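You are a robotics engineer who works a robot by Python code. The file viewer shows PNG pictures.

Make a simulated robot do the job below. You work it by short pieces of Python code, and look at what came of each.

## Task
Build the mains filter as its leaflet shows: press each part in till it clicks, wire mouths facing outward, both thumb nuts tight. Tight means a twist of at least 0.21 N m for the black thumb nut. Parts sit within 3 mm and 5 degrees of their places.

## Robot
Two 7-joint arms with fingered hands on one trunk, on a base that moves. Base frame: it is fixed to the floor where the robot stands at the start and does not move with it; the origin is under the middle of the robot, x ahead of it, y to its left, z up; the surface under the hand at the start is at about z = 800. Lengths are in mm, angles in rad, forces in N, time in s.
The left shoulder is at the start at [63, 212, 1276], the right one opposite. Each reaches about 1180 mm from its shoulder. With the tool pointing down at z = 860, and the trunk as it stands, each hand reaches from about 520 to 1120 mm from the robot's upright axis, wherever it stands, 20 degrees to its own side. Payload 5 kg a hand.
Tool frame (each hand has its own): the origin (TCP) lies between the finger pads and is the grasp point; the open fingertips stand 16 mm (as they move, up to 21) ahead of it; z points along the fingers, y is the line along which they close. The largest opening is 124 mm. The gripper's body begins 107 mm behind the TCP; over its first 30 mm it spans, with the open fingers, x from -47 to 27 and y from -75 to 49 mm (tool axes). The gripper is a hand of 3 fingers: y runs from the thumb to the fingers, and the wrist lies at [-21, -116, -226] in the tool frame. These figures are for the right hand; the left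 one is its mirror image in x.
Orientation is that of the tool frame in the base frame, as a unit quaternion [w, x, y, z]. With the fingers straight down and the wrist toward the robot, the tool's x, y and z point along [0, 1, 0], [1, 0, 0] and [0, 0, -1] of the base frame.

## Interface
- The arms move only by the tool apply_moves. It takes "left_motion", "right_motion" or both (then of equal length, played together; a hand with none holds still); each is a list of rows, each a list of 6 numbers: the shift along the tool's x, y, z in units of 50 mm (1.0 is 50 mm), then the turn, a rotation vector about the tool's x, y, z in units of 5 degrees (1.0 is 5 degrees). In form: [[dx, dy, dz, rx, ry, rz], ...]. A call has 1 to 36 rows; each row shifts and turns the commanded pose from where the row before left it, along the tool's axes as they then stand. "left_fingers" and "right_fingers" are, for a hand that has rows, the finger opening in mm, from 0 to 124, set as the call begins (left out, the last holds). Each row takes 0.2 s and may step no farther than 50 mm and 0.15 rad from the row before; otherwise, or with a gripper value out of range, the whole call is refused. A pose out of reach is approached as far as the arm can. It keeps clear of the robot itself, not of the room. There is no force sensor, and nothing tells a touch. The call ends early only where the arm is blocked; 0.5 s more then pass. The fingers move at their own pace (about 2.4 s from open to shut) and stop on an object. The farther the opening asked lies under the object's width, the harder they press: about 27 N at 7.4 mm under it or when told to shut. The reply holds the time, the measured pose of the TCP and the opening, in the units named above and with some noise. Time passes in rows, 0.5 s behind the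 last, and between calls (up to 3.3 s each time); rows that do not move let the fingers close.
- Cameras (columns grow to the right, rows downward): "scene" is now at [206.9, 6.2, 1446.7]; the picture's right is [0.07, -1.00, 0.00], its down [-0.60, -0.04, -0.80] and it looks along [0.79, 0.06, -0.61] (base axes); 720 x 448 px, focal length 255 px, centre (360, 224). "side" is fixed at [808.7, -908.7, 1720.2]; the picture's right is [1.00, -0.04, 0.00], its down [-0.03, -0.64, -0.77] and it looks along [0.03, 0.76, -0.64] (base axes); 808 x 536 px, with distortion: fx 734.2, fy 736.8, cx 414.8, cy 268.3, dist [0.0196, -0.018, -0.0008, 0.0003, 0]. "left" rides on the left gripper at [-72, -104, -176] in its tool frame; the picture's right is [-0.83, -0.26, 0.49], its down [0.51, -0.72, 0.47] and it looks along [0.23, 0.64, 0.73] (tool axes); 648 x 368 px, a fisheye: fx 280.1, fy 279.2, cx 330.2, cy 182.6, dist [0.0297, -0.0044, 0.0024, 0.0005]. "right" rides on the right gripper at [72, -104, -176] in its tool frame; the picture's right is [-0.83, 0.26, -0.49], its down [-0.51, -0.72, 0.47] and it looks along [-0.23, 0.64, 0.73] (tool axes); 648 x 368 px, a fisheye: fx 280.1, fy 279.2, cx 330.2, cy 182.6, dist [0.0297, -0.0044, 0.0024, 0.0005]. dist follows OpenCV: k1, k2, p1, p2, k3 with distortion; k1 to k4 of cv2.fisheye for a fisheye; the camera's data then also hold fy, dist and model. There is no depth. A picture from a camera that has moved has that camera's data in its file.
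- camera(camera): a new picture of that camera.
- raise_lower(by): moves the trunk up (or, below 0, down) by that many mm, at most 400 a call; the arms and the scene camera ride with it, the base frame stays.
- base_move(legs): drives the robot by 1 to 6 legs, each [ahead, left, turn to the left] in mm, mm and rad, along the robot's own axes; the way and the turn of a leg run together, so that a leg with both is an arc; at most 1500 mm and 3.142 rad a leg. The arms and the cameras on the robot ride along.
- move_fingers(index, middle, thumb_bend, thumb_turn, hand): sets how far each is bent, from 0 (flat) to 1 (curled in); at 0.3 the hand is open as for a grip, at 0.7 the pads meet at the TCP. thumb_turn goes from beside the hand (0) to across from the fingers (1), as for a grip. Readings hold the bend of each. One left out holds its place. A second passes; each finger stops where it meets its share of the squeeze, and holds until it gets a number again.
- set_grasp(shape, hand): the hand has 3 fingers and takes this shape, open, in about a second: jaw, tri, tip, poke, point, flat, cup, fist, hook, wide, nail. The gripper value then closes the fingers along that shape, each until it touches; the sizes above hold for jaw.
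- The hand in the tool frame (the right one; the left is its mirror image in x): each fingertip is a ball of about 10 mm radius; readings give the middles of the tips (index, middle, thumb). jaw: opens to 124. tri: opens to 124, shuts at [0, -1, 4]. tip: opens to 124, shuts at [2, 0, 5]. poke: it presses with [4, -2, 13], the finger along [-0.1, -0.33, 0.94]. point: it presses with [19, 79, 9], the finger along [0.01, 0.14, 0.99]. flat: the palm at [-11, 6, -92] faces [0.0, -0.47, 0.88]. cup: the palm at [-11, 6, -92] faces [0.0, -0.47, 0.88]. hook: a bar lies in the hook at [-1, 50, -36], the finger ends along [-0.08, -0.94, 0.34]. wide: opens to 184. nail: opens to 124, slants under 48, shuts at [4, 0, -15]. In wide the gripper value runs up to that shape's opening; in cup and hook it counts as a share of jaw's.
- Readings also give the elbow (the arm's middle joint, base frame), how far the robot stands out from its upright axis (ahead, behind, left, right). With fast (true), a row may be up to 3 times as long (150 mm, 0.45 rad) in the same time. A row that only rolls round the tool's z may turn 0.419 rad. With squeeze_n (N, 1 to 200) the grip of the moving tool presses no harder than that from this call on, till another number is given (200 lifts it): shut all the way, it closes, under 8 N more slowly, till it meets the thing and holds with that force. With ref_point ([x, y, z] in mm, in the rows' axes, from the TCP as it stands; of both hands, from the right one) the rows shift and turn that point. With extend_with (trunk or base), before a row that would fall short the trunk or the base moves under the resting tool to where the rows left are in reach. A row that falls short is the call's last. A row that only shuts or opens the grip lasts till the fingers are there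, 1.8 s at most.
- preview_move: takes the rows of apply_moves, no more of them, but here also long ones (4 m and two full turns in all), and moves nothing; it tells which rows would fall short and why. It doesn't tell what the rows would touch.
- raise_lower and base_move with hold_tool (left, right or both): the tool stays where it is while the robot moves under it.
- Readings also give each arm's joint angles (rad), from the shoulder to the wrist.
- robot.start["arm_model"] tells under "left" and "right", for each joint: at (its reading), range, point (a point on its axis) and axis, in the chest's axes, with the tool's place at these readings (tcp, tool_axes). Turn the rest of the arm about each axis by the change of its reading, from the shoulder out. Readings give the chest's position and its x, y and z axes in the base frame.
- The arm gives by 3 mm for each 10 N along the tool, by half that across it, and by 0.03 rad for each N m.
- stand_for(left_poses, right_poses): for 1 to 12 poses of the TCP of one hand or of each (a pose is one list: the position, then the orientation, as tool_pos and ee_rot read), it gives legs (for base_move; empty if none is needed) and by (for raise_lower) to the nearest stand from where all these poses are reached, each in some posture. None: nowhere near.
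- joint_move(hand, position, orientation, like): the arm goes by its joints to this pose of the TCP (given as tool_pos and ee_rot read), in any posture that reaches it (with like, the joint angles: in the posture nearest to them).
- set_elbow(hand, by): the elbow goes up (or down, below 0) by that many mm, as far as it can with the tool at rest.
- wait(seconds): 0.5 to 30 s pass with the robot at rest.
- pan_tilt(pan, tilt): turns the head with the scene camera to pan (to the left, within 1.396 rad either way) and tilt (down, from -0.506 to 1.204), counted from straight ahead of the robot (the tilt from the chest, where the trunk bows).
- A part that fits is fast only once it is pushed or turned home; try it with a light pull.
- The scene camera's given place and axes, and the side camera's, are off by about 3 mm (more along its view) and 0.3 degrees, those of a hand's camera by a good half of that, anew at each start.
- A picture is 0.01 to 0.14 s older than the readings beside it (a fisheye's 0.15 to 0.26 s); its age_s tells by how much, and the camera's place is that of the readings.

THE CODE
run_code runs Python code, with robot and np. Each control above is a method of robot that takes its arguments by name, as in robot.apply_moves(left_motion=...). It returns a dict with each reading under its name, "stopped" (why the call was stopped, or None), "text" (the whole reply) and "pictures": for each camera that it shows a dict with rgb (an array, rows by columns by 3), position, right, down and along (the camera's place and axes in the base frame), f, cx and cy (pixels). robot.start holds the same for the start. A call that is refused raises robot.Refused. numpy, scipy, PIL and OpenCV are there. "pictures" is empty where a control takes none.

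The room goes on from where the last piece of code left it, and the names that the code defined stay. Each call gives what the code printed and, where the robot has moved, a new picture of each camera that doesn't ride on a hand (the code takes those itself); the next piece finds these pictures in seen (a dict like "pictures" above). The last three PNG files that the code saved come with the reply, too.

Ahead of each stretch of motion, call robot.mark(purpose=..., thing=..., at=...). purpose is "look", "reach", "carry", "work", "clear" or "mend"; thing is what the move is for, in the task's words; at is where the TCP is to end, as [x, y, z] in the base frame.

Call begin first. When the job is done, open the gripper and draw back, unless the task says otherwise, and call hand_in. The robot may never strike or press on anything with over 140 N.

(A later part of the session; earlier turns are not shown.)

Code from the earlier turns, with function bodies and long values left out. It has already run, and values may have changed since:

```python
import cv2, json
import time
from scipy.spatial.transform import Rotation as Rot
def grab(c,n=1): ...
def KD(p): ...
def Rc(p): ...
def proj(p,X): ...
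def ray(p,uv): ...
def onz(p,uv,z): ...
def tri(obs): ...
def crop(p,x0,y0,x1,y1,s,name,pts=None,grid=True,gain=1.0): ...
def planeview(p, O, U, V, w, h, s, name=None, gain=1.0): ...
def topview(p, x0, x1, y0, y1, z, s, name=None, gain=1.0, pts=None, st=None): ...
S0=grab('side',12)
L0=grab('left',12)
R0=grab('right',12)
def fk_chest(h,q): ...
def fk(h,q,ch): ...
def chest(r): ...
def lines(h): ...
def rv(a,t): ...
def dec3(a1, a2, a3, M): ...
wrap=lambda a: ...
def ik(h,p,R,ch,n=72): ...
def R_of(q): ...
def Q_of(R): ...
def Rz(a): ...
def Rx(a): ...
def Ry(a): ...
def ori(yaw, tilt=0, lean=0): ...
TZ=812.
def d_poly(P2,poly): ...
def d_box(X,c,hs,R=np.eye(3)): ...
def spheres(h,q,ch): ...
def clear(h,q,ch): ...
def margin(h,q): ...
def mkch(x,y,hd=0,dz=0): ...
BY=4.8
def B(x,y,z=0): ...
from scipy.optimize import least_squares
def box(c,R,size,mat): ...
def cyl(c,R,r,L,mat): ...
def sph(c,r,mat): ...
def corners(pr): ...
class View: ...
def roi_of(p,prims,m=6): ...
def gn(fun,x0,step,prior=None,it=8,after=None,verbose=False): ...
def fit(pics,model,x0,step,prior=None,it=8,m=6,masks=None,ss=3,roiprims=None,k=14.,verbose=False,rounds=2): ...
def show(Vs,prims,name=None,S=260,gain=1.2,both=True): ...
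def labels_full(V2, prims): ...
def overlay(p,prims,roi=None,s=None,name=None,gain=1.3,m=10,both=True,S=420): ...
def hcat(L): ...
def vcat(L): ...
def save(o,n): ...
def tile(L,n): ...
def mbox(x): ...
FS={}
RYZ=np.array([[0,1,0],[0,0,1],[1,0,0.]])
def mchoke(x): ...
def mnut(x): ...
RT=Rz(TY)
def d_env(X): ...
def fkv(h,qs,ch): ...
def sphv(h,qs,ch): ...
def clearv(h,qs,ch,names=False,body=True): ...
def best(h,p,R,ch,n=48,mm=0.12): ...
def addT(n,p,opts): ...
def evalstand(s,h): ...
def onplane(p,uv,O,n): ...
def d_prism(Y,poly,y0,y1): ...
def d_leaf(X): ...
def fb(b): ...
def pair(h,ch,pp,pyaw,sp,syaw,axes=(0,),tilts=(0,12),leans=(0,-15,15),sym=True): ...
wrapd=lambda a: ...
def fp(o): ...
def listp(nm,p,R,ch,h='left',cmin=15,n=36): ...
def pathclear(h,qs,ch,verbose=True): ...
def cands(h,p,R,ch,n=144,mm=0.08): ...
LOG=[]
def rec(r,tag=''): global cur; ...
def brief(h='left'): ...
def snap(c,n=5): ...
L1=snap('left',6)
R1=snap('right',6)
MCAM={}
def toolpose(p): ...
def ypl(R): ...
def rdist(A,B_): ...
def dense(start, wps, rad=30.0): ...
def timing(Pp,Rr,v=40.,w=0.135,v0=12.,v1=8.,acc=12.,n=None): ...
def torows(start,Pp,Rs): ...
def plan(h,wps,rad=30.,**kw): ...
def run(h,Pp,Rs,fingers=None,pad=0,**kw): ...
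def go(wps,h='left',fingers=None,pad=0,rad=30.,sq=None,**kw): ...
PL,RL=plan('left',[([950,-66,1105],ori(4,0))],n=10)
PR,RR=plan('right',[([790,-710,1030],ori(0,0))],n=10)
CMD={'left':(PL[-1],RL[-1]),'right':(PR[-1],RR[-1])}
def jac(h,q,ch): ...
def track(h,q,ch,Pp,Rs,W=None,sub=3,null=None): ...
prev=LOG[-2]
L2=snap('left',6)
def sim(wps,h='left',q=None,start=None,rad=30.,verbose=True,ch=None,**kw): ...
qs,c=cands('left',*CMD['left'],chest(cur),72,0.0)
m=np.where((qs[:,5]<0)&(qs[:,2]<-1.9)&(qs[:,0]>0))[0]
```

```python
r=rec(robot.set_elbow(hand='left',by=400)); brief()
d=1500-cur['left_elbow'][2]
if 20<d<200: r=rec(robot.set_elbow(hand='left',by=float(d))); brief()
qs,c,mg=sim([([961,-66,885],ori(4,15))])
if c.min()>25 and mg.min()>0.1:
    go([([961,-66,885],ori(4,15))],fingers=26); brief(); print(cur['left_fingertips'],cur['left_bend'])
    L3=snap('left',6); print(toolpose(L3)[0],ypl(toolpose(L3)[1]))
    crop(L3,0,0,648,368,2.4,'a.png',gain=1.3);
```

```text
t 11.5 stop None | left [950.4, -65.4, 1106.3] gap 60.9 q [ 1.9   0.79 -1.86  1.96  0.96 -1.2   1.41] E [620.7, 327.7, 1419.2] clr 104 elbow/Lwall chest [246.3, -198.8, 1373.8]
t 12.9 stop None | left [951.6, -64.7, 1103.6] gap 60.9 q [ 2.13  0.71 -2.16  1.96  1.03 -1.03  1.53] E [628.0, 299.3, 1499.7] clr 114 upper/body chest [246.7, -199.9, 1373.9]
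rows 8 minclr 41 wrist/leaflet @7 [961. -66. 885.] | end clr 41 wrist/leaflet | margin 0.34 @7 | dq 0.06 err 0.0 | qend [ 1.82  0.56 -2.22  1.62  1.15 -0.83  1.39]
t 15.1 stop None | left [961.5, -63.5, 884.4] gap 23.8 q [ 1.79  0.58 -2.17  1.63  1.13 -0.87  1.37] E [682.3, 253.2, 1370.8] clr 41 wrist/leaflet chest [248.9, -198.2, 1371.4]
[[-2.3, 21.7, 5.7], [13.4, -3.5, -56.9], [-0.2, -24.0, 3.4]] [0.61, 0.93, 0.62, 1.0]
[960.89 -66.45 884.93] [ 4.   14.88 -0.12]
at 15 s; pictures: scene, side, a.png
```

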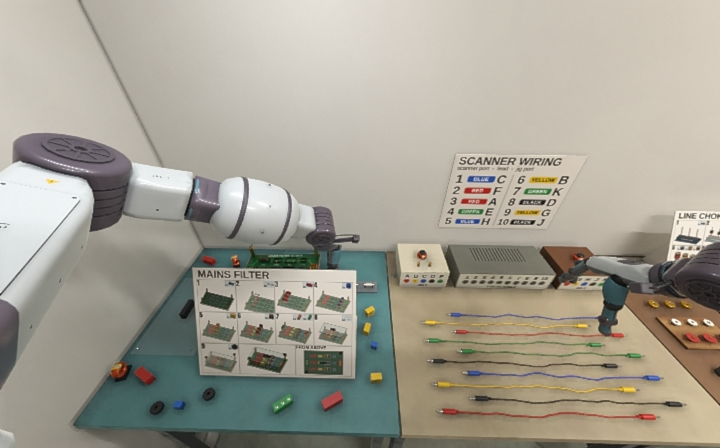

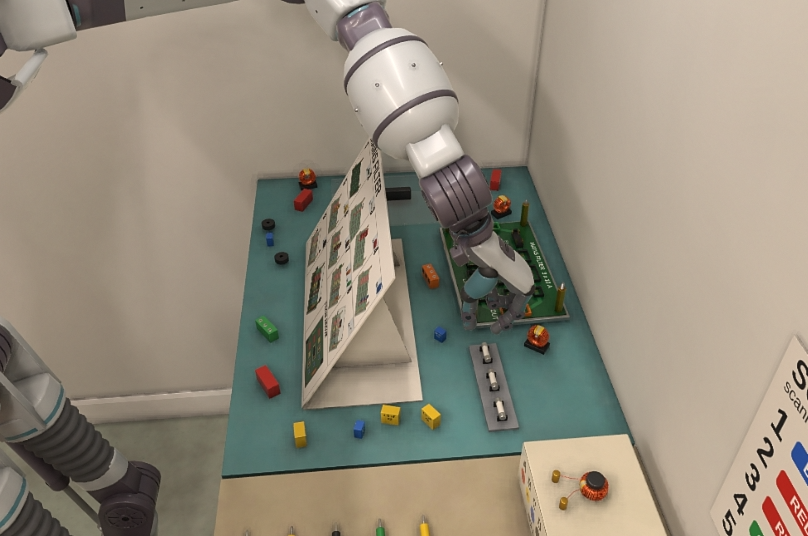

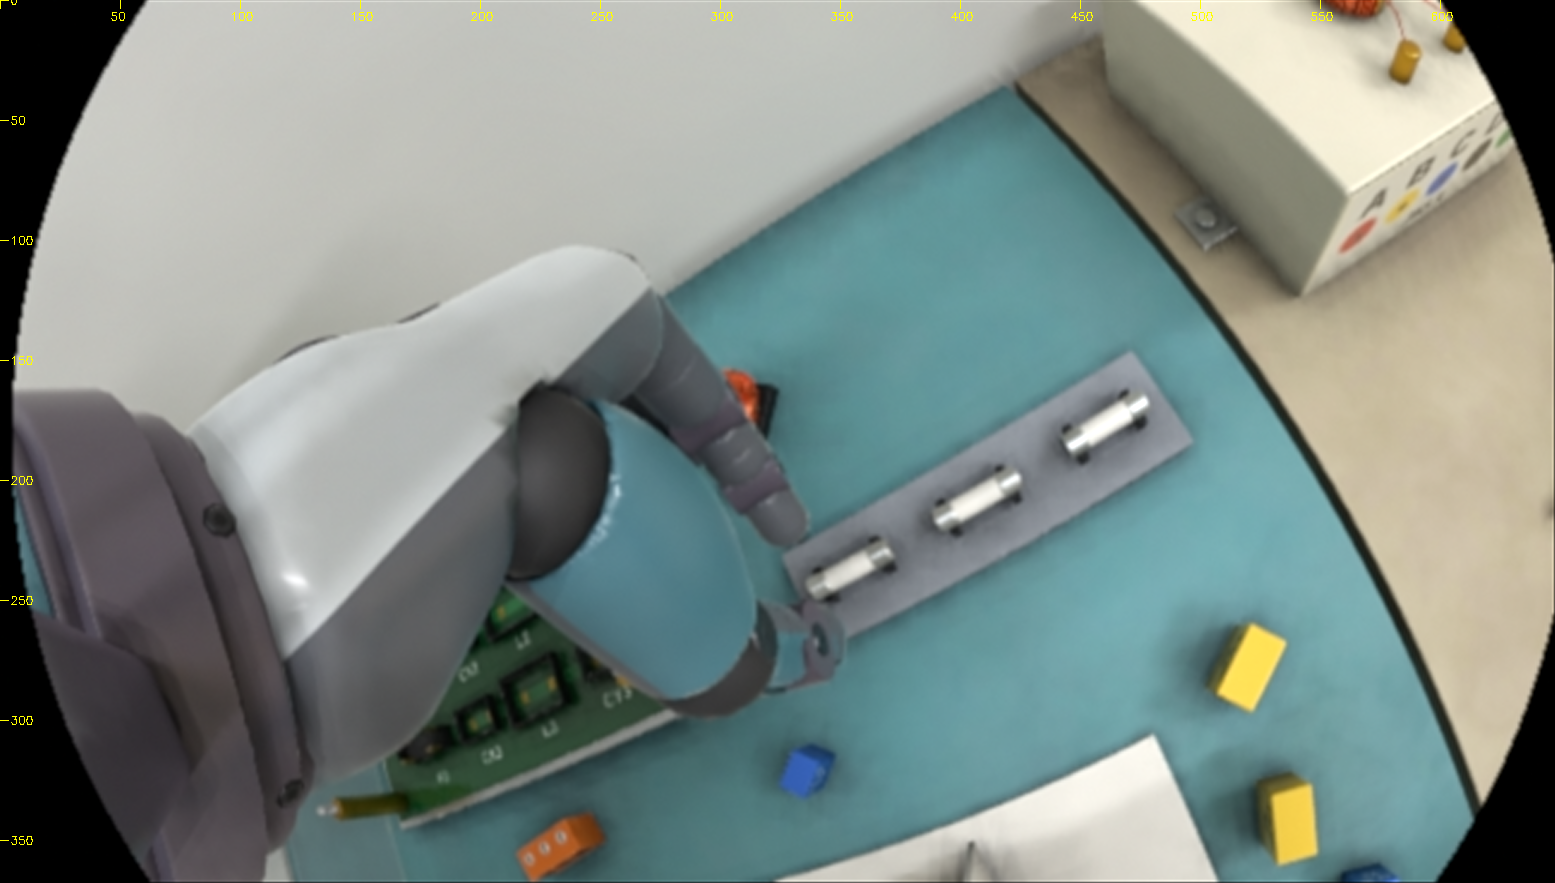

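```python
CAL={c:np.zeros(6) for c in ['side','left','right','scene']}
def cor(p,cal=None):
    p=p.get('raw',p); c=(cal or CAL)[p['cam']]; R=Rc(p); q=dict(p); q['raw']=p
    q['position']=p['position']+R.T@c[:3]; R2=Rot.from_rotvec(np.radians(c[3:])).as_matrix()@R
    q['right'],q['down'],q['along']=R2; return q
_tp=toolpose
def toolpose(p):
    p=p.get('raw',p); t,M=MCAM[p['cam']]; R=Rc(p).T@M; return p['position']-R@t,R
def shift(prims,d): return [dict(pr,c=pr['c']+d) for pr in prims]
def obs2d(p,prims,c,mask=None,m=4,k=20.):
    R=Rc(p); v=c-p['position']; L=np.linalg.norm(v); v/=L; a=np.cross(v,R[1]); a/=np.linalg.norm(a); b=np.cross(v,a); s=L/p['f']
    x,sd,Vs=fit([p],lambda x:shift(prims,(a*x[0]+b*x[1])*s),[0,0],[.3,.3],m=m,masks=None if mask is None else [mask],k=k,it=6)
    return proj(p,c+(a*x[0]+b*x[1])*s)[0],x
def mfuse(c,R,r=5.15,L=38.,cap=9.):
    Ry_=R@RYZ
    return [cyl(c,Ry_,r-0.3,L-2*cap,'fb')]+[cyl(c+R@[0,s*(L-cap)/2,0],Ry_,r,cap,'fc') for s in(-1,1)]
def mrack(x):
    # x,y,z(plate top),yaw,plate w,l,pitch,fuse h,r,L,cap, support w,t,pos,top
    o=np.array(x[:3]); R=Rz(x[3]); P_=[box(o-[0,0,1.5],R,[x[4],x[5],3],'plate')]
    for i in(-1,0,1):
        c=o+R@[0,i*x[6],x[7]]; P_+=mfuse(c,R,x[8],x[9],x[10])
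        for s in(-1,1):
            P_.append(box(o+R@[0,i*x[6]+s*x[13],(x[7]-x[8])/2],R,[x[11],x[12],x[7]-x[8]],'_s'))
            for t in (-1,1): P_.append(box(o+R@[t*(x[11]/2-1),i*x[6]+s*x[13],x[14]/2],R,[2,x[12],x[14]],'_s'))
    return P_
xr=np.array([965,-126,815,4,46,180,60,13,5.15,38,9,16,4,13,12.])
crop(L3,320,140,510,280,7,'b.png',gain=1.2)
save(vcat([overlay(p,mrack(xr),S=300) for p in (L3,L2,S0)]),'a.png')
```

```text
at 15 s; pictures: b.png, a.png
```

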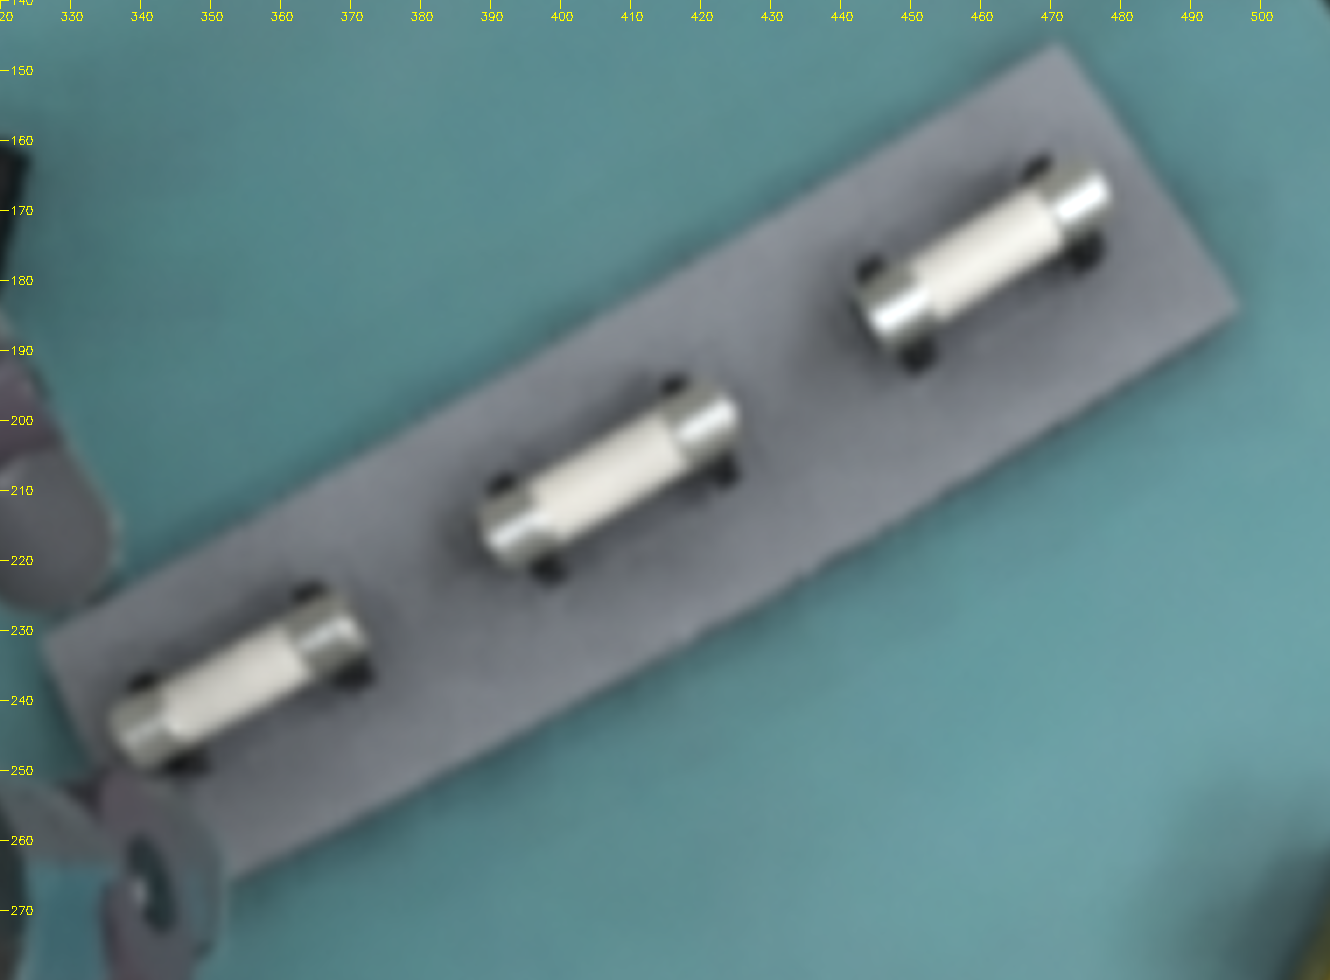

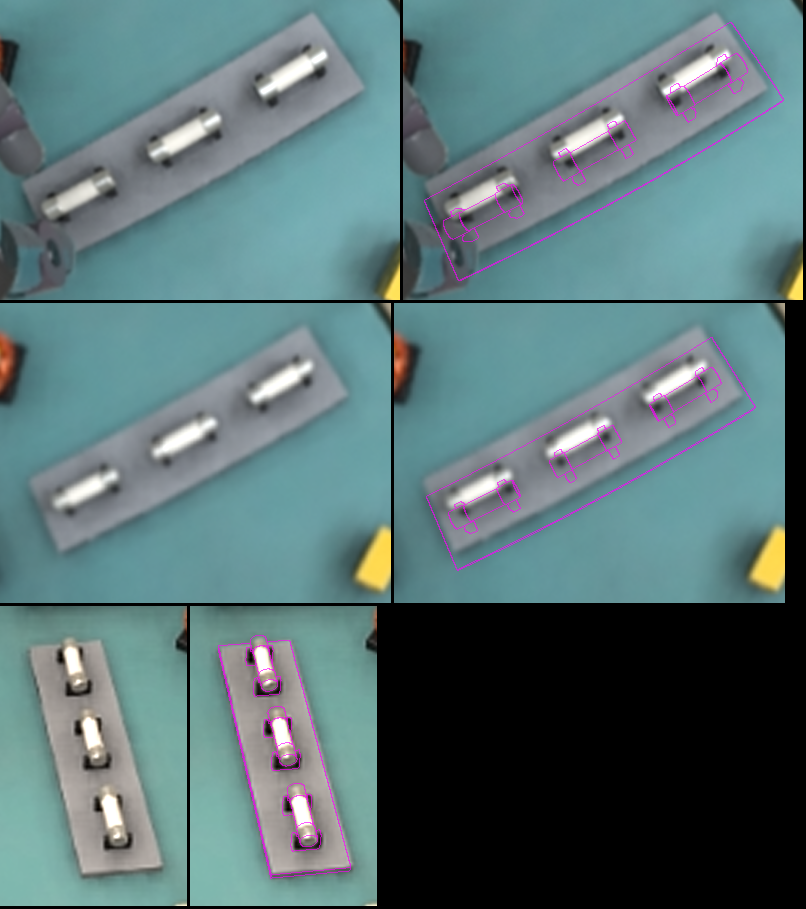

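```python
def obs2d(p,prims,c,mask=None,m=4,k=20.,search=0):
    R=Rc(p); v=c-p['position']; L=np.linalg.norm(v); v/=L; a=np.cross(v,R[1]); a/=np.linalg.norm(a); b=np.cross(v,a); s=L/p['f']
    md=lambda x:shift(prims,(a*x[0]+b*x[1])*s); x0=[0,0]
    if search:
        V=View(p,roi_of(p,prims,search+3),ss=2,mask=mask); g=np.arange(-search,search+.1,1.5)
        x0=min([(i,j) for i in g for j in g],key=lambda x:(V.resid(md(x))**2).sum())
    x,sd,Vs=fit([p],md,x0,[.3,.3],m=m,masks=None if mask is None else [mask],k=k,it=6)
    return proj(p,c+(a*x[0]+b*x[1])*s)[0],x
SZ={'red':(19,48.5,21.5),'blu':(12.4,17,19.5),'yel':(16,27.5,23),'gre':(17.5,45,20.3),'ora':(17.5,45,20.3)}
OBJ={}
for k,x in FS.items():
    if k[:3] in SZ: OBJ[k]=dict(c=np.array([x[0],x[1],TZ+SZ[k[:3]][2]/2]),yaw=x[3])
for i in range(3): OBJ['fz%d'%(i+1)]=dict(c=np.array([961+4.4*i,-66-60*i,828.]),yaw=4.2)
for k in ('nut1','nut2'): OBJ[k]=dict(c=np.array([FS[k][0],FS[k][1],TZ+5.5]),yaw=0)
def pm(k,c=None,R=None):
    if c is None: c=OBJ[k]['c']; R=Rz(OBJ[k]['yaw'])
    if k[:3] in SZ: return [box(c,R,SZ[k[:3]],k[:3])]
    if k[:2]=='fz': return mfuse(c,R)
    if k[:3]=='nut': return [cyl(c,R,13,11,'n')]
PIC=dict(S0=S0,L0=L0,L1=L1,L2=L2,L3=L3,R0=R0,R1=R1)
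SEE={'S0':list(OBJ),'L0':['nut1','blue3','green','red1','yel1'],'L1':['fz1','fz2','fz3','blue1','yel3','red3'],'L2':['fz1','fz2','fz3','blue1','yel3','yel2','red3'],'L3':['fz2','fz3','blue1','yel3','yel2'],'R0':['green','red1','yel1','yel2','yel3','blue2','nut1'],'R1':['fz1','fz2','fz3','blue1','yel3','yel2','blue2','yel1']}
OBS={}; ims=[]
for pn,ks in SEE.items():
    p=cor(PIC[pn])
    for k in ks:
        uv,x=obs2d(p,pm(k),OBJ[k]['c'],search=0 if pn=='S0' else 7.5); OBS[pn,k]=uv
        if pn!='S0':
            d=ray(p,uv)[0]; c=p['position']+d*np.linalg.norm(OBJ[k]['c']-p['position'])
            ims.append(overlay(p,pm(k,c,Rz(OBJ[k]['yaw'])),m=4,S=110,both=False))
save(tile(ims,10),'a.png')
def BA(OBS,extra=None,verbose=True):
    global TZ
    ks=sorted({k for _,k in OBS}); cams=['side','left','right']
    flat=[k for k in ks if OBJ[k].get('flat',k[:3] in SZ or k[:3]=='nut')]; hz={k:OBJ[k]['c'][2]-OBJ[k].get('tz',TZ) for k in flat}
    x0=np.r_[np.concatenate([CAL[c] for c in cams]),TZ,np.concatenate([OBJ[k]['c'] for k in ks])]
    def f(x,rep=False):
        cal={c:x[6*i:6*i+6] for i,c in enumerate(cams)}; X={k:x[19+3*i:22+3*i] for i,k in enumerate(ks)}; r=[]; out={}
        for pn in sorted({a for a,_ in OBS}):
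            kk=[k for a,k in OBS if a==pn]; e=proj(cor(PIC[pn],cal),np.array([X[k] for k in kk]))-np.array([OBS[pn,k] for k in kk]); r.append(e.ravel()/0.2)
            out[pn]=' '.join('%s(%.1f,%.1f)'%(k,*q) for k,q in zip(kk,e))
        if rep: return out
        r.append(cal['side']/[3,3,6,.3,.3,.3]); r.append(cal['left']/[1.7,1.7,3,.25,.25,.25]); r.append(cal['right']/[1.7,1.7,3,.25,.25,.25])
        r.append([(X[k][2]-x[18]-hz[k])/0.4 for k in flat])
        if extra: r.append(extra(cal,X))
        return np.concatenate(r)
    s=least_squares(f,x0,loss='soft_l1',f_scale=2.); x=s.x; sd=np.sqrt(np.diag(np.linalg.inv(s.jac.T@s.jac)))
    for i,c in enumerate(cams): CAL[c]=x[6*i:6*i+6]; print(c,CAL[c],sd[6*i:6*i+6])
    TZ=x[18]; print('TZ',TZ,sd[18],'cost',s.cost)
    for i,k in enumerate(ks):
        OBJ[k]['c']=x[19+3*i:22+3*i]
        if k in flat: OBJ[k]['c'][2]=TZ+hz[k]; OBJ[k]['tz']=TZ
    if verbose:
        for a,b in f(x,True).items(): print(a,b)
    return {k:sd[19+3*i:22+3*i] for i,k in enumerate(ks)}
sd=BA(OBS)
for k in OBJ: print(k,OBJ[k]['c'],sd[k])
```

```text
side [ 2.21 -0.02 -4.12  0.06 -0.39  0.12] [2.   1.98 2.3  0.07 0.09 0.07]
left [-5.83 -1.51 -1.17 -0.05 -0.23  0.15] [1.91 1.3  1.81 0.09 0.07 0.06]
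right [ 4.25 -4.74  3.16  0.09  0.11 -0.07] [1.92 1.8  1.61 0.11 0.12 0.07]
TZ 802.8788209816372 1.5638181167377445 cost 96.49134935560234
L0 nut1(0.3,-0.0) blue3(-0.0,-0.2) green(0.3,-0.1) red1(0.1,0.1) yel1(-0.2,1.0)
L1 fz1(-0.1,-0.2) fz2(0.1,-0.3) fz3(0.2,-0.3) blue1(0.4,-0.6) yel3(-0.0,0.2) red3(0.2,-0.3)
L2 fz1(-0.1,0.1) fz2(-0.4,0.3) fz3(-0.2,0.1) blue1(-0.2,0.2) yel3(0.3,0.2) yel2(-0.1,-0.1) red3(-0.6,0.6)
L3 fz2(0.1,0.1) fz3(-0.1,0.1) blue1(-0.4,0.2) yel3(-0.5,-0.3) yel2(-0.3,-0.4)
R0 green(-0.1,-0.4) red1(-0.0,-0.1) yel1(-0.3,0.2) yel2(-0.4,0.4) yel3(-0.3,0.3) blue2(0.2,-0.3) nut1(-2.4,-1.5)
R1 fz1(0.2,0.1) fz2(0.2,-0.1) fz3(0.3,-0.0) blue1(-0.1,0.0) yel3(-0.0,0.5) yel2(0.2,0.5) blue2(-0.1,0.1) yel1(0.6,-0.1)
S0 red1(0.0,0.2) red2(-0.0,0.0) red3(0.1,0.0) blue1(0.1,-0.3) blue2(-0.0,-0.3) blue3(-0.2,-0.6) yel1(0.1,0.6) yel2(0.1,0.3) yel3(0.2,0.3) green(-0.2,-0.2) orange(-0.0,0.0) fz1(-0.2,0.0) fz2(0.1,0.1) fz3(-0.1,0.0) nut1(0.1,0.2) nut2(0.0,0.0)
red1 [ 612.83 -108.68  813.63] [1.32 2.02 1.55]
red2 [634.15 404.02 813.63] [1.47 2.49 1.61]
red3 [1059.35  467.73  813.63] [1.6  2.53 1.62]
blue1 [900.35 -11.87 812.63] [1.31 2.08 1.64]
blue2 [ 762.57 -208.81  812.63] [1.31 2.04 1.58]
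blue3 [576.21 269.75 812.63] [1.35 2.08 1.65]
yel1 [ 673.29 -216.67  814.38] [1.31 2.03 1.56]
yel2 [ 810.92 -185.06  814.38] [1.3  2.04 1.54]
yel3 [ 873.23 -190.59  814.38] [1.3  2.03 1.59]
green [598.45  13.59 813.03] [1.32 2.02 1.56]
orange [892.71 143.65 813.03] [1.39 2.27 1.61]
fz1 [973.59 -62.7  818.32] [1.32 2.05 1.72]
fz2 [ 977.89 -122.62  817.89] [1.28 2.02 1.69]
fz3 [ 981.76 -182.82  818.53] [1.28 2.02 1.66]
nut1 [605.25 211.94 808.38] [1.35 2.07 1.62]
nut2 [567.34 324.11 808.38] [1.46 2.4  1.61]
at 15 s; pictures: a.png
```

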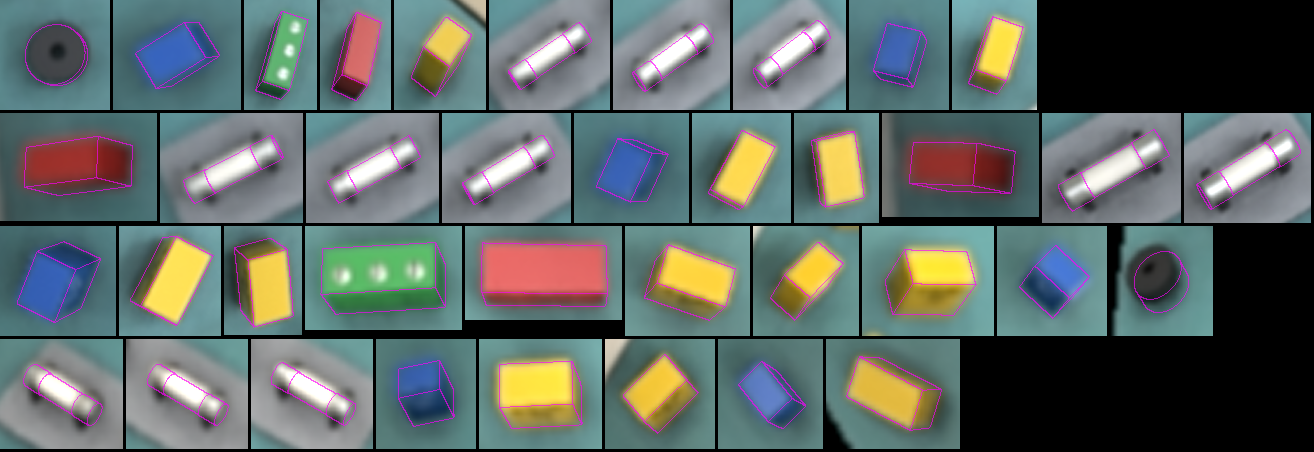

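```python
S3=snap('side',6)
def tipsW(p,h='left',which=(0,2),tp=None):
    t,R=tp or toolpose(p); T=np.array(p['st'][h+'_fingertips']); return [t+R@T[i] for i in which]
tp3=toolpose(L3)
ims=[]
for p,tips in [(L3,tipsW(L3)),(L2,tipsW(L2)),(L0,tipsW(L0,which=(0,1,2))),(R0,tipsW(R0,'right',(0,1,2))),(S3,tipsW(S3,tp=tp3))]:
    pr=[sph(c,10,'_t%d'%i) for i,c in enumerate(tips)]
    ims.append(hcat([overlay(p,pr,S=400,m=12,gain=1.7,both=False),overlay(cor(p),pr,S=400,m=12,gain=1.7,both=False)]))
save(tile(ims,3),'a.png')
crop(S3,440,250,550,350,10,'b.png',gain=1.5);
```

```text
at 15 s; pictures: a.png, b.png
```

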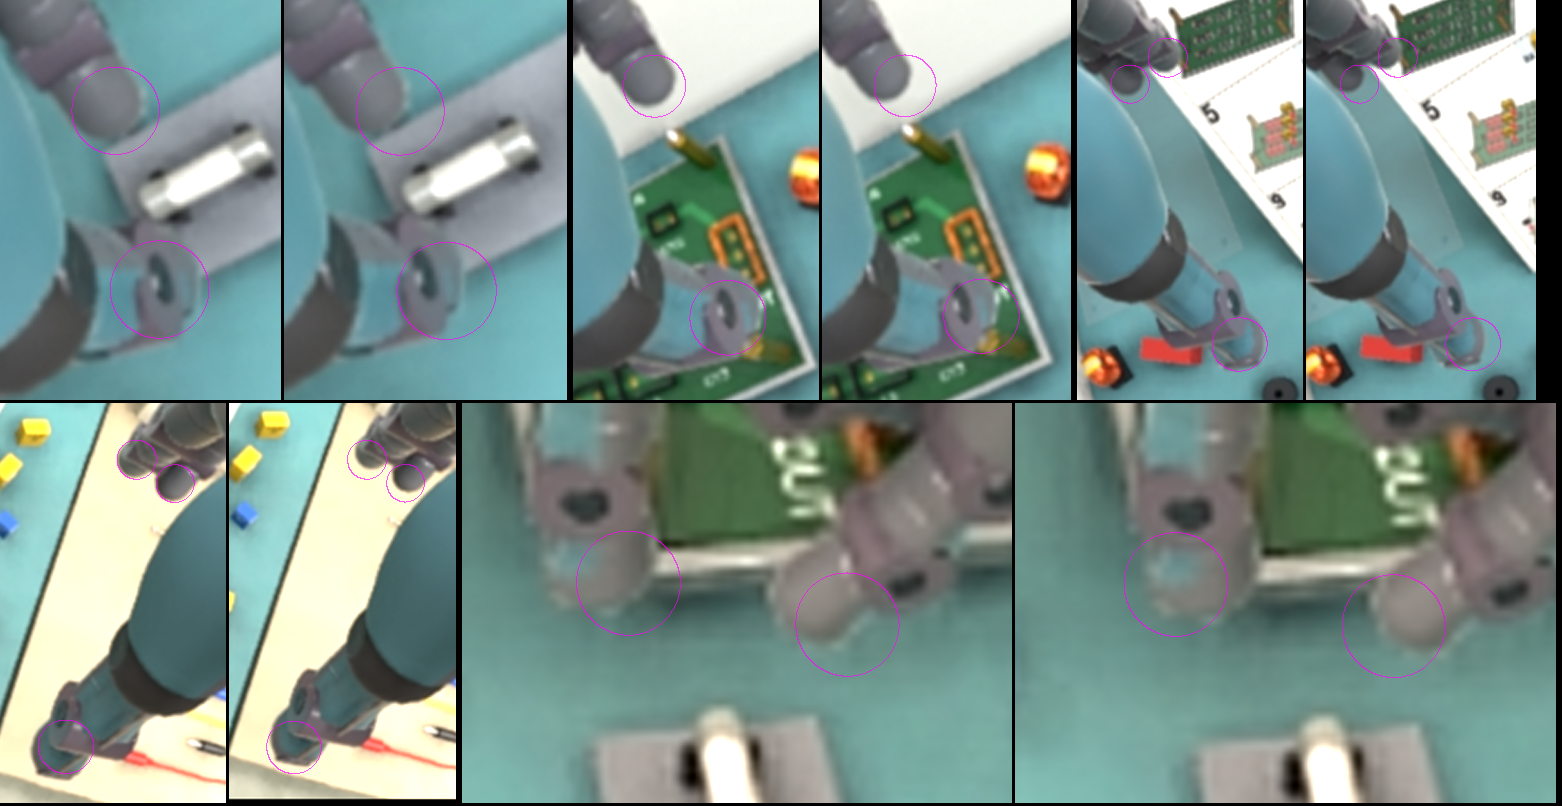

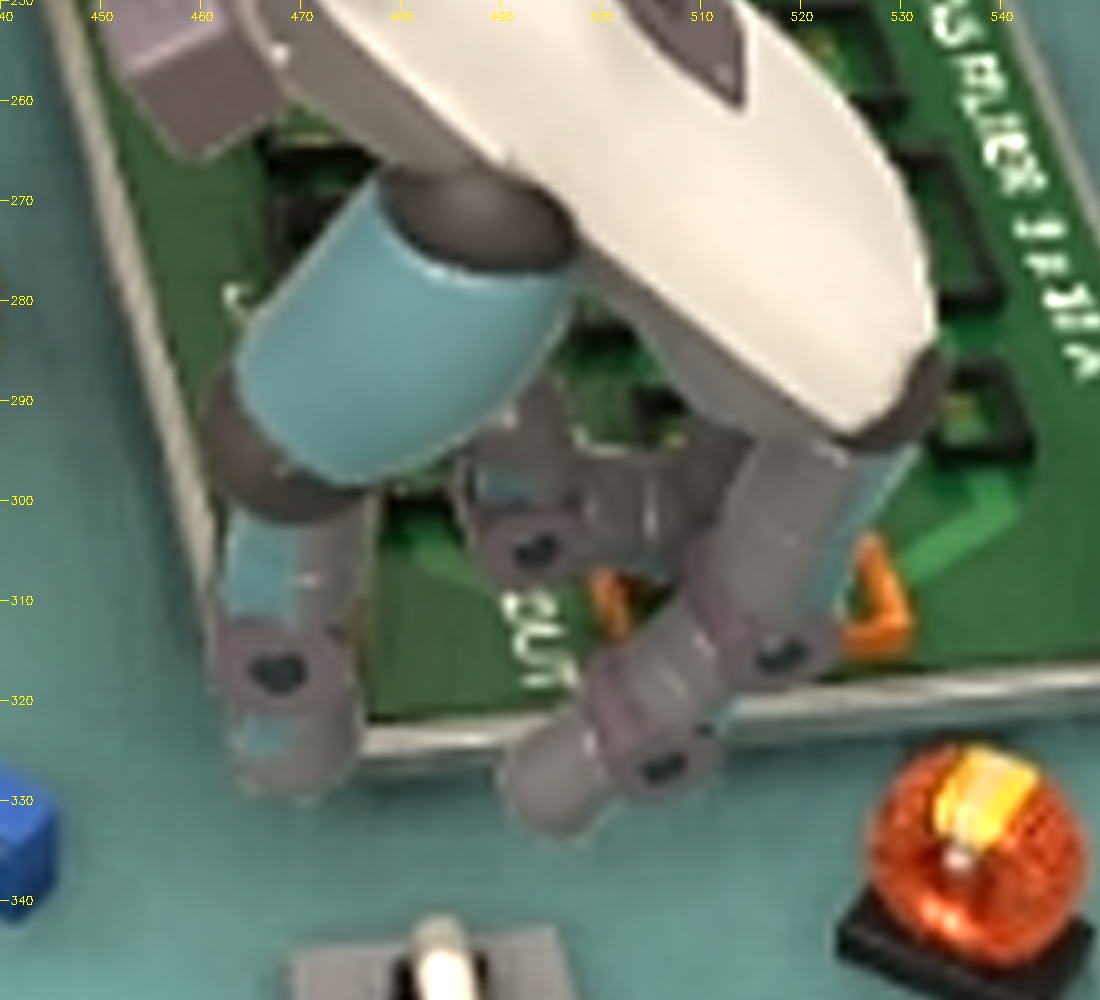

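```python
def anchors(cal,X):
    r=[]
    c=tipsW(L3)[0]; r.append((proj(cor(L3,cal),c)[0]-proj(L3,c)[0]-[-0.9,-0.8])/0.7)
    c=tipsW(R0,'right')[0]; r.append((proj(cor(R0,cal),c)[0]-proj(R0,c)[0]-[-0.3,0.4])/0.9)
    c=np.mean(tipsW(S3,tp=tp3),0); r.append((proj(cor(S3,cal),c)[0]-proj(S3,c)[0]-[-4.0,-2.2])/0.6)
    return np.concatenate(r)
del OBS['R0','nut1']
sd=BA(OBS,anchors); print(anchors(CAL,0))
for rnd in range(2):
    # refit sizes and yaws with all views, then re-observe
    for k in OBJ:
        if k[:3] in SZ:
            ps=[cor(PIC[a]) for a,b in OBS if b==k]
            x,s_,_=fit(ps,lambda x:[box([x[0],x[1],TZ+x[5]/2],Rz(x[2]),x[3:6],'p')],[*OBJ[k]['c'][:2],OBJ[k]['yaw'],*SZ[k[:3]]],[.3,.3,1.5,.4,.4,.4],m=4,rounds=1)
            OBJ[k]['yaw']=x[2]; OBJ[k]['sz']=x[3:6]
            if rnd: print(k,len(ps),x)
    for pn,k in OBS: OBS[pn,k]=obs2d(cor(PIC[pn]),pm(k),OBJ[k]['c'])[0]
    sd=BA(OBS,anchors,verbose=rnd)
for k in OBJ: print(k,OBJ[k]['c'],sd[k])
```

```text
side [ 2.08  2.21 -3.85  0.12 -0.26 -0.05] [1.79 1.67 1.54 0.07 0.08 0.06]
left [-2.24  0.63 -0.31  0.05 -0.36  0.1 ] [0.7  0.52 1.33 0.07 0.06 0.05]
right [ 1.28 -1.72  2.38  0.25 -0.17  0.06] [1.   0.83 1.28 0.1  0.11 0.06]
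TZ 800.5212011767387 1.0637932035222981 cost 72.03548484085958
L0 nut1(0.0,0.1) blue3(-0.0,-0.1) green(0.3,-0.1) red1(0.1,0.1) yel1(-0.2,0.7)
L1 fz1(-0.0,-0.4) fz2(0.1,-0.4) fz3(0.2,-0.5) blue1(0.4,-0.8) yel3(0.0,-0.0) red3(0.2,-0.4)
L2 fz1(-0.2,0.2) fz2(-0.4,0.3) fz3(-0.2,0.1) blue1(-0.2,0.3) yel3(0.3,0.3) yel2(-0.1,0.0) red3(-0.7,0.7)
L3 fz2(0.1,0.2) fz3(-0.1,0.2) blue1(-0.4,0.2) yel3(-0.5,-0.2) yel2(-0.4,-0.4)
R0 green(-0.1,-0.5) red1(-0.0,-0.2) yel1(-0.2,0.1) yel2(-0.2,0.4) yel3(-0.2,0.3) blue2(0.3,-0.3)
R1 fz1(0.1,-0.0) fz2(0.2,-0.1) fz3(0.3,-0.0) blue1(-0.4,-0.3) yel3(-0.1,0.4) yel2(0.1,0.4) blue2(-0.2,0.1) yel1(0.4,-0.0)
S0 red1(0.0,0.1) red2(0.0,0.0) red3(0.1,-0.0) blue1(0.1,-0.4) blue2(-0.0,-0.4) blue3(-0.2,-0.4) yel1(0.1,0.5) yel2(0.1,0.3) yel3(0.1,0.2) green(-0.1,-0.2) orange(-0.0,-0.0) fz1(-0.2,0.1) fz2(0.1,0.1) fz3(-0.1,0.1) nut1(0.2,0.2) nut2(0.0,0.0)
[ 2.56 -0.36 -2.02  0.16 -1.46 -1.63]
side [ 1.02  2.06 -3.83  0.13 -0.32 -0.03] [1.78 1.68 1.53 0.07 0.08 0.07]
left [-2.07  0.77 -0.09  0.02 -0.35  0.11] [0.69 0.52 1.31 0.07 0.06 0.05]
right [ 1.02 -1.52  2.55  0.23 -0.19  0.05] [0.97 0.83 1.29 0.1  0.11 0.06]
TZ 800.1691098736164 1.0602063707457445 cost 76.36954495067104
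red1 3 [ 609.51 -110.07   30.71   19.54   49.18   22.06]
red2 1 [631.63 400.14 -22.17  19.92  49.12  22.8 ]
red3 3 [1056.31  463.67  -13.44   18.94   49.7    20.6 ]
blue1 5 [897.23 -14.5   46.82  13.09  17.9   19.31]
blue2 3 [ 759.39 -210.33  -14.57   13.31   18.64   18.79]
blue3 2 [573.54 267.63   7.84  12.68  18.59  18.42]
yel1 4 [ 670.03 -218.32    8.77   16.46   28.45   24.77]
yel2 5 [ 807.79 -187.04   77.01   16.19   28.07   24.36]
yel3 6 [ 869.87 -192.82   37.72   16.36   28.1    24.5 ]
green 3 [595.28  12.11  37.37  18.09  45.52  19.41]
orange 1 [889.77 140.9   16.42  18.02  46.27  20.41]
side [ 2.1   3.26 -4.82  0.06 -0.28 -0.13] [1.81 1.71 1.54 0.07 0.08 0.07]
left [-1.85  0.84 -0.61 -0.01 -0.32  0.09] [0.67 0.52 1.31 0.07 0.06 0.05]
right [ 0.72 -1.73  1.84  0.26 -0.25  0.06] [0.97 0.85 1.3  0.1  0.12 0.06]
TZ 800.3762728087711 1.0602001580256044 cost 94.13737876945325
L0 nut1(0.3,0.0) blue3(-0.1,-0.1) green(0.2,-0.2) red1(0.1,0.2) yel1(-0.3,0.9)
L1 fz1(0.0,-0.3) fz2(0.3,-0.4) fz3(0.2,-0.2) blue1(0.4,-0.9) yel3(0.1,-0.0) red3(0.2,-0.4)
L2 fz1(-0.2,0.4) fz2(-0.3,0.2) fz3(-0.4,0.1) blue1(-0.2,0.3) yel3(0.2,0.3) yel2(-0.2,-0.1) red3(-0.7,0.6)
L3 fz2(-0.0,0.1) fz3(-0.0,0.1) blue1(-0.4,0.2) yel3(-0.7,-0.1) yel2(-0.3,-0.4)
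R0 green(-0.4,-0.6) red1(-0.1,-0.2) yel1(-0.3,0.1) yel2(-0.4,0.5) yel3(-0.2,0.4) blue2(0.4,-0.2)
R1 fz1(0.2,-0.0) fz2(0.2,-0.2) fz3(0.3,-0.0) blue1(-0.4,-0.4) yel3(0.1,0.5) yel2(0.2,0.5) blue2(-0.3,0.1) yel1(0.5,0.1)
S0 red1(-0.0,0.3) red2(0.0,0.0) red3(0.1,0.0) blue1(0.1,-0.4) blue2(0.0,-0.4) blue3(-0.2,0.0) yel1(0.1,0.6) yel2(0.0,0.3) yel3(0.2,0.2) green(-0.2,0.1) orange(0.0,-0.0) fz1(-0.1,0.1) fz2(-0.1,0.2) fz3(-0.1,0.0) nut1(0.2,-2.1) nut2(0.0,0.0)
red1 [ 609.18 -109.9   811.13] [0.67 0.72 1.06]
red2 [631.23 403.61 811.13] [0.9  1.48 1.13]
red3 [1056.47  463.69  811.13] [0.96 1.49 1.13]
blue1 [897.22 -14.29 810.13] [0.61 0.85 1.18]
blue2 [ 759.07 -210.51  810.13] [0.64 0.76 1.1 ]
blue3 [573.43 267.53 810.13] [0.71 0.84 1.14]
yel1 [ 669.69 -218.06  811.88] [0.65 0.73 1.05]
yel2 [ 807.51 -187.17  811.88] [0.6  0.74 1.05]
yel3 [ 869.88 -192.77  811.88] [0.6  0.74 1.08]
green [595.04  12.11 810.53] [0.67 0.74 1.08]
orange [889.64 141.21 810.53] [0.76 1.18 1.13]
fz1 [970.53 -64.81 814.54] [0.65 0.8  1.2 ]
fz2 [ 974.73 -125.25  814.74] [0.6  0.74 1.2 ]
fz3 [ 978.65 -185.01  815.12] [0.6  0.74 1.14]
nut1 [602.18 209.57 805.88] [0.71 0.84 1.18]
nut2 [564.15 324.12 805.88] [0.88 1.37 1.13]
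at 15 s; pictures: none, as the robot has not moved
```

```python
SZ={'red':(19.3,49.3,21.8),'blu':(13,18,19),'yel':(16,28,24),'gre':(18,46,20),'ora':(18,46,20)}
for k in OBJ:
    if k[:3] in SZ: OBJ[k]['c'][2]=TZ+SZ[k[:3]][2]/2
del OBS['S0','nut1']
for pn,k in OBS: OBS[pn,k]=obs2d(cor(PIC[pn]),pm(k),OBJ[k]['c'])[0]
sd=BA(OBS,anchors,verbose=False)
cS,cL0,cL1,cL2,cL3,cR0,cR1=[cor(p) for p in (S0,L0,L1,L2,L3,R0,R1)]
print('TR',tri([(cS,(394.5,277)),(cR0,(320.5,52)),(cL1,(1440/2.4,534/2.4))]))
print('BR',tri([(cS,(302.5,408)),(cR0,(215.3,241)),(cR1,(92/2.4,765/2.4))]))
print('BL',tri([(cS,(305.5,242)),(cL0,(400.8,292.8))]))
print('base corner',tri([(cS,(422,399.5)),(cL3,(1155/2.4,735/2.4)),(cL2,(1167/2.4,772/2.4)),(cR1,(221/2.4,531/2.4))]))
print('TL',onz(cS,(376.5,124),1062))
print('table corners',onz(cS,[(526,166),(258,179),(631,434),(222,476)],TZ), onz(cL3,(1015/2.4,85/2.4),TZ), onz(cL1,(529/2.4,672/2.4),TZ), onz(cL2,(464/2.4,701/2.4),TZ))
def polymask(polys,shape=(368,648)):
    m=np.ones(shape,np.uint8)
    for q in polys: cv2.fillPoly(m,[np.array(q,np.int32)],0)
    return m
mk=polymask([[(300,190),(340,200),(340,226),(326,231),(300,230)],[(300,250),(344,250),(356,262),(356,290),(300,290)]])
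xr=np.array([974.7,-125,803,3.9,46,180,60,12,5.15,38,9,16,4,13,12.])
xr,s_,Vs=fit([cL3,cL2,cL1,cS,cR1],mrack,xr,[.3,.3,.4,.3,.4,.4,.3,.4,.2,.4,.4,.4,.4,.4,.5],masks=[mk,None,None,None,None],m=3,k=25,it=6)
print(xr,s_)
save(vcat([overlay(p,mrack(xr),S=330) for p in (cL3,cR1)]),'a.png')
```

```text
side [ 1.79  1.98 -3.78  0.14 -0.28 -0.04] [1.8  1.67 1.53 0.07 0.08 0.07]
left [-1.99  0.81 -0.28  0.02 -0.34  0.09] [0.68 0.52 1.31 0.07 0.06 0.05]
right [ 1.11 -1.41  2.47  0.22 -0.18  0.06] [0.97 0.82 1.28 0.1  0.11 0.06]
TZ 800.119063907149 1.0393771252001656 cost 55.32137430685669
TR (array([ 818.15, -153.15, 1063.77]), [array([-0.4,  0.1]), array([-0.4, -0.1]), array([-0.1, -1. ])])
BR (array([ 668.67, -161.89,  803.54]), [array([-0.4,  0.4]), array([-0. , -0.7]), array([-0.1,  0.1])])
BL (array([645.58, 259.14, 806.65]), [array([-0.1,  0. ]), array([-0.1, -0.1])])
base corner (array([ 858.98, -151.66,  803.04]), [array([ 0.1, -0. ]), array([-0.1,  0.1]), array([ 0.1, -0.2]), array([-0.1,  0.2])])
TL [[ 796.5   271.66 1062.  ]]
table corners [[1137.09  531.88  800.12]
 [ 521.65  502.74  800.12]
 [1175.66 -230.19  800.12]
 [ 560.88 -278.19  800.12]] [[1172.92 -248.61  800.12]] [[1136.79  534.1   800.12]] [[1138.02  530.35  800.12]]
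[ 975.31 -124.82  803.1     3.95   49.37  180.22   59.81    9.72    7.64   38.16    8.43   16.09    9.9    11.55   13.96] [0.02 0.03 0.08 0.01 0.07 0.12 0.04 0.1  0.03 0.1  0.08 0.11 0.18 0.09 0.19]
at 15 s; pictures: a.png
```

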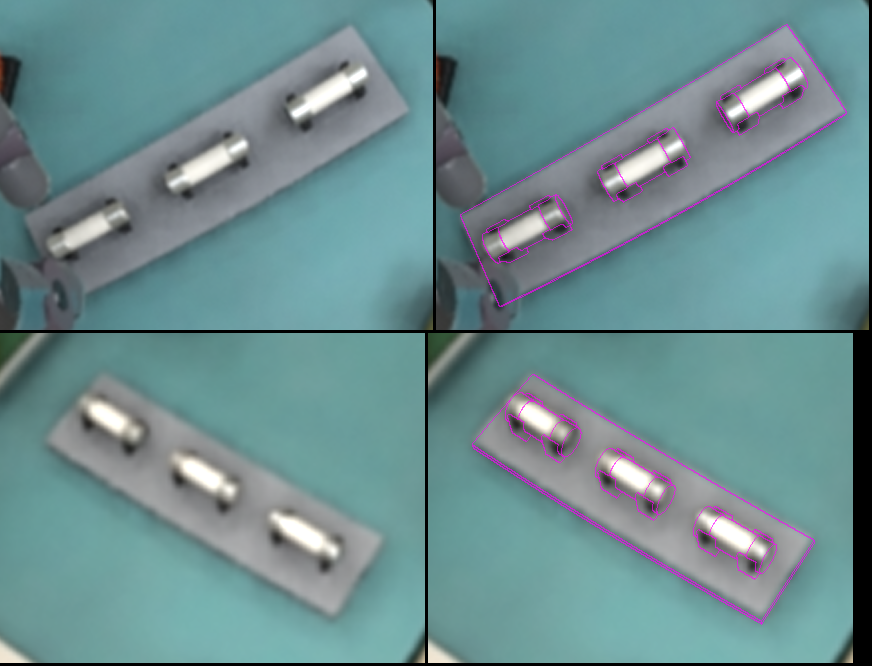

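```python
TZ=800.1
WC=np.array([1137.5,533,0]); LO=np.array([668.5,-162,0]); SH=np.array([[0,TZ+3],[149,1065],[153,1063],[4,TZ]],float); GU=np.array([[0,TZ],[123,1015],[180,TZ]],float)
def d_leaf(X):
    Y=(X-LO)@RT
    return np.minimum(d_prism(Y,SH,0,424),np.minimum(d_prism(Y,GU,80,86),d_prism(Y,GU,334,340)))
BP=dict(x=1024.,y=156.,z=810.,yaw=4.8,pw=186.,pl=282.,pt=6.,cw=178.,cl=274.,pitch=52.,
 yF=85.,yX=31.,yL=-23.,yY=-73.,yT=123.,fh=7.,ft=2.5,gap=0.6,Lw=24.,Ll=38.,
 hw=15.,hl=46.,hh=6.,cy=14.,cs=5.8,ch=15.,cl_=7.,px=77.,py=125.,ph=50.,pr=6.,sh=13.,sr=2.5,gT=0.6)
def frame(o,R,w,l,t,hh,mat):
    return [box(o+R@[s*(w+t)/2,0,hh/2],R,[t,l+2*t,hh],mat) for s in(-1,1)]+[box(o+R@[0,s*(l+t)/2,hh/2],R,[w,t,hh],mat) for s in(-1,1)]
def mboard(b,parts=('plate','F','X','L','Y','T','post','trace'),rows=(1,0,-1)):
    o=np.array([b['x'],b['y'],b['z']]); R=Rz(b['yaw']); P_=[]; g=2*b['gap']
    if 'plate' in parts:
        P_+=[box(o-[0,0,0.8],R,[b['cw'],b['cl'],1.6],'_pcb'),box(o-[0,0,1.6+b['pt']/2],R,[b['pw'],b['pl'],b['pt']],'plate')]
    for i in rows:
        at=lambda y,z=0,x=0:o+R@[i*b['pitch']+x,y,z]
        if 'trace' in parts: P_.append(box(at(0,0),R,[6,190,0.1],'_tr'))
        if 'X' in parts: P_+=frame(at(b['yX']),R,16+g,28+g,b['ft'],b['fh'],'fr')
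        if 'L' in parts: P_+=frame(at(b['yL']),R,b['Lw']+g,b['Ll']+g,b['ft'],b['fh'],'fr')
        if 'Y' in parts: P_+=frame(at(b['yY']),R,13+g,18+g,b['ft'],b['fh'],'fr')
        if 'F' in parts:
            P_.append(box(at(b['yF'],b['hh']/2),R,[b['hw'],b['hl'],b['hh']],'hold'))
            for s in(-1,1):
                for t in(-1,1): P_.append(box(at(b['yF']+s*b['cy'],b['ch']/2,t*b['cs']),R,[1.2,b['cl_'],b['ch']],'clip'))
    if 'T' in parts:
        for s,m in((1,'fg'),(-1,'fo')): P_+=frame(o+R@[0,s*b['yT'],0],R,46+2*b['gT'],18+2*b['gT'],b['ft'],b['fh'],m)
    if 'post' in parts:
        for s in(-1,1):
            for t in(-1,1):
                c=o+R@[s*b['px'],t*b['py'],0]; P_.append(cyl(c+[0,0,b['ph']/2],R,b['pr'],b['ph'],'post'))
                L=b['sh'] if s*t<0 else b['sh']*0.5
                P_.append(cyl(c+[0,0,b['ph']+L/2],R,b['sr'],L,'_stud'))
    return P_
def fitd(pics,model,d,keys,steps=None,**kw):
    md=lambda x:model(dict(d,**dict(zip(keys,x))))
    st_=[(steps or {}).get(k,0.15 if k=='yaw' else 0.35) for k in keys]
    x,sd,Vs=fit(pics,md,[d[k] for k in keys],st_,**kw); print(' '.join('%s=%.2f'%(k,v) for k,v in zip(keys,x)))
    return dict(d,**dict(zip(keys,map(float,x)))),Vs
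save(vcat([overlay(cS,mboard(BP),S=520,m=4,gain=1.5),overlay(cL1,mboard(BP),S=520,m=4,gain=1.5)]),'a.png')
```

```text
at 15 s; pictures: a.png
```

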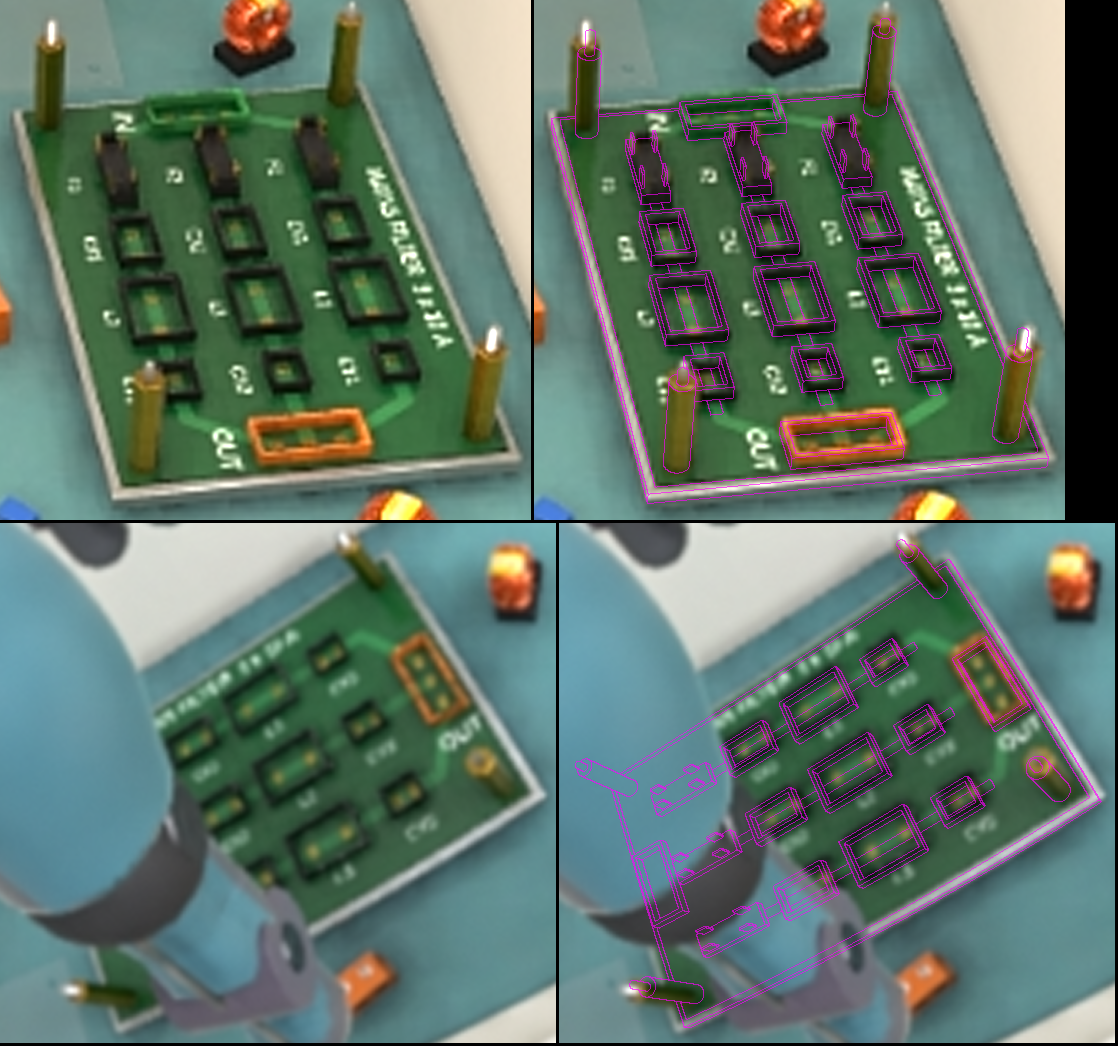

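```python
def handmask(p,grow=0):
    p=p.get('raw',p); H,W=p['rgb'].shape[:2]
    if p['cam'] not in('left','right'): return np.ones((H,W),np.uint8)
    h=p['cam']; T=np.array(p['st'][h+'_fingertips'],float)
    if h=='right': T=T*[-1,1,1]
    t,M=MCAM['left']; fake=dict(L0,position=t,right=M[0],down=M[1],along=M[2]); uv=proj(fake,T)
    m=np.ones((H,W),np.uint8)
    def hull(cs):
        pts=np.concatenate([np.array(c[:2])+(c[2]+grow)*np.c_[np.cos(np.linspace(0,6.3,24)),np.sin(np.linspace(0,6.3,24))] for c in cs]); cv2.fillConvexPoly(m,cv2.convexHull(np.round(pts).astype(np.int32)),0)
    cv2.fillPoly(m,[np.array([(0,158),(75,168),(110,140),(170,124),(230,98),(255,99),(276,115),(280,160),(215,245),(183,303),(132,336),(113,368),(0,368)],np.int32)],0)
    op=np.clip((-T[2,1]-24)/48,0,1); mid=np.array([294,270])+np.array([7,13])*min(op*2,1)
    hull([(234,200,43),(270+2*op,232+6*op,45),(*mid,31)]); hull([(*mid,31),(uv[2,0]-3,uv[2,1]-2-10*op,18+4*op),(uv[2,0]-15,uv[2,1]+5,19),(uv[2,0]-2-4*op,uv[2,1]+4*op,14)])
    hull([(268,145,24),(uv[0,0]-14,uv[0,1]-20,17),(uv[0,0]-2,uv[0,1]-2,12)])
    if T[1,2]>-20: hull([(268,160,20),(uv[1,0]-2,uv[1,1]-2,12)])
    else: hull([(268,170,14),(285,188,13)])
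    yy,xx=np.mgrid[:H,:W]; m[np.hypot(xx-329,yy-183)>318]=0
    return m[:,::-1].copy() if False else (m if h=='left' else np.roll(m[:,::-1],12,1))
o=[]
for p in (L1,L2,L3,R1):
    a=p['rgb'].copy(); m=handmask(p); a[m==0]=(a[m==0]*0.6+[80,0,0]).astype(np.uint8); o.append(a)
save(tile(o,2),'b.png')
t=time.time()
ps=[cS,cL1,cL2,cL3,cR1]; mks=[handmask(p,2) for p in ps]
BP.update(py=126,ph=53,z=809)
BP,Vs=fitd(ps,mboard,BP,['x','y','z','yaw','pw','pl','cw','cl','pitch','yF','yX','yL','yY','yT','fh','px','py','ph'],masks=mks,m=2,ss=2,it=5,rounds=1,k=12)
print(time.time()-t)
save(vcat([overlay(cS,mboard(BP),S=520,m=4,gain=1.5),overlay(cL1,mboard(BP),S=520,m=4,gain=1.5)]),'a.png')
```

```text
x=1024.72 y=154.57 z=811.09 yaw=5.14 pw=188.25 pl=283.74 cw=180.90 cl=277.77 pitch=52.22 yF=79.77 yX=25.02 yL=-26.79 yY=-76.92 yT=122.32 fh=8.27 px=78.07 py=126.82 ph=54.38
60.56410241127014
at 15 s; pictures: b.png, a.png
```

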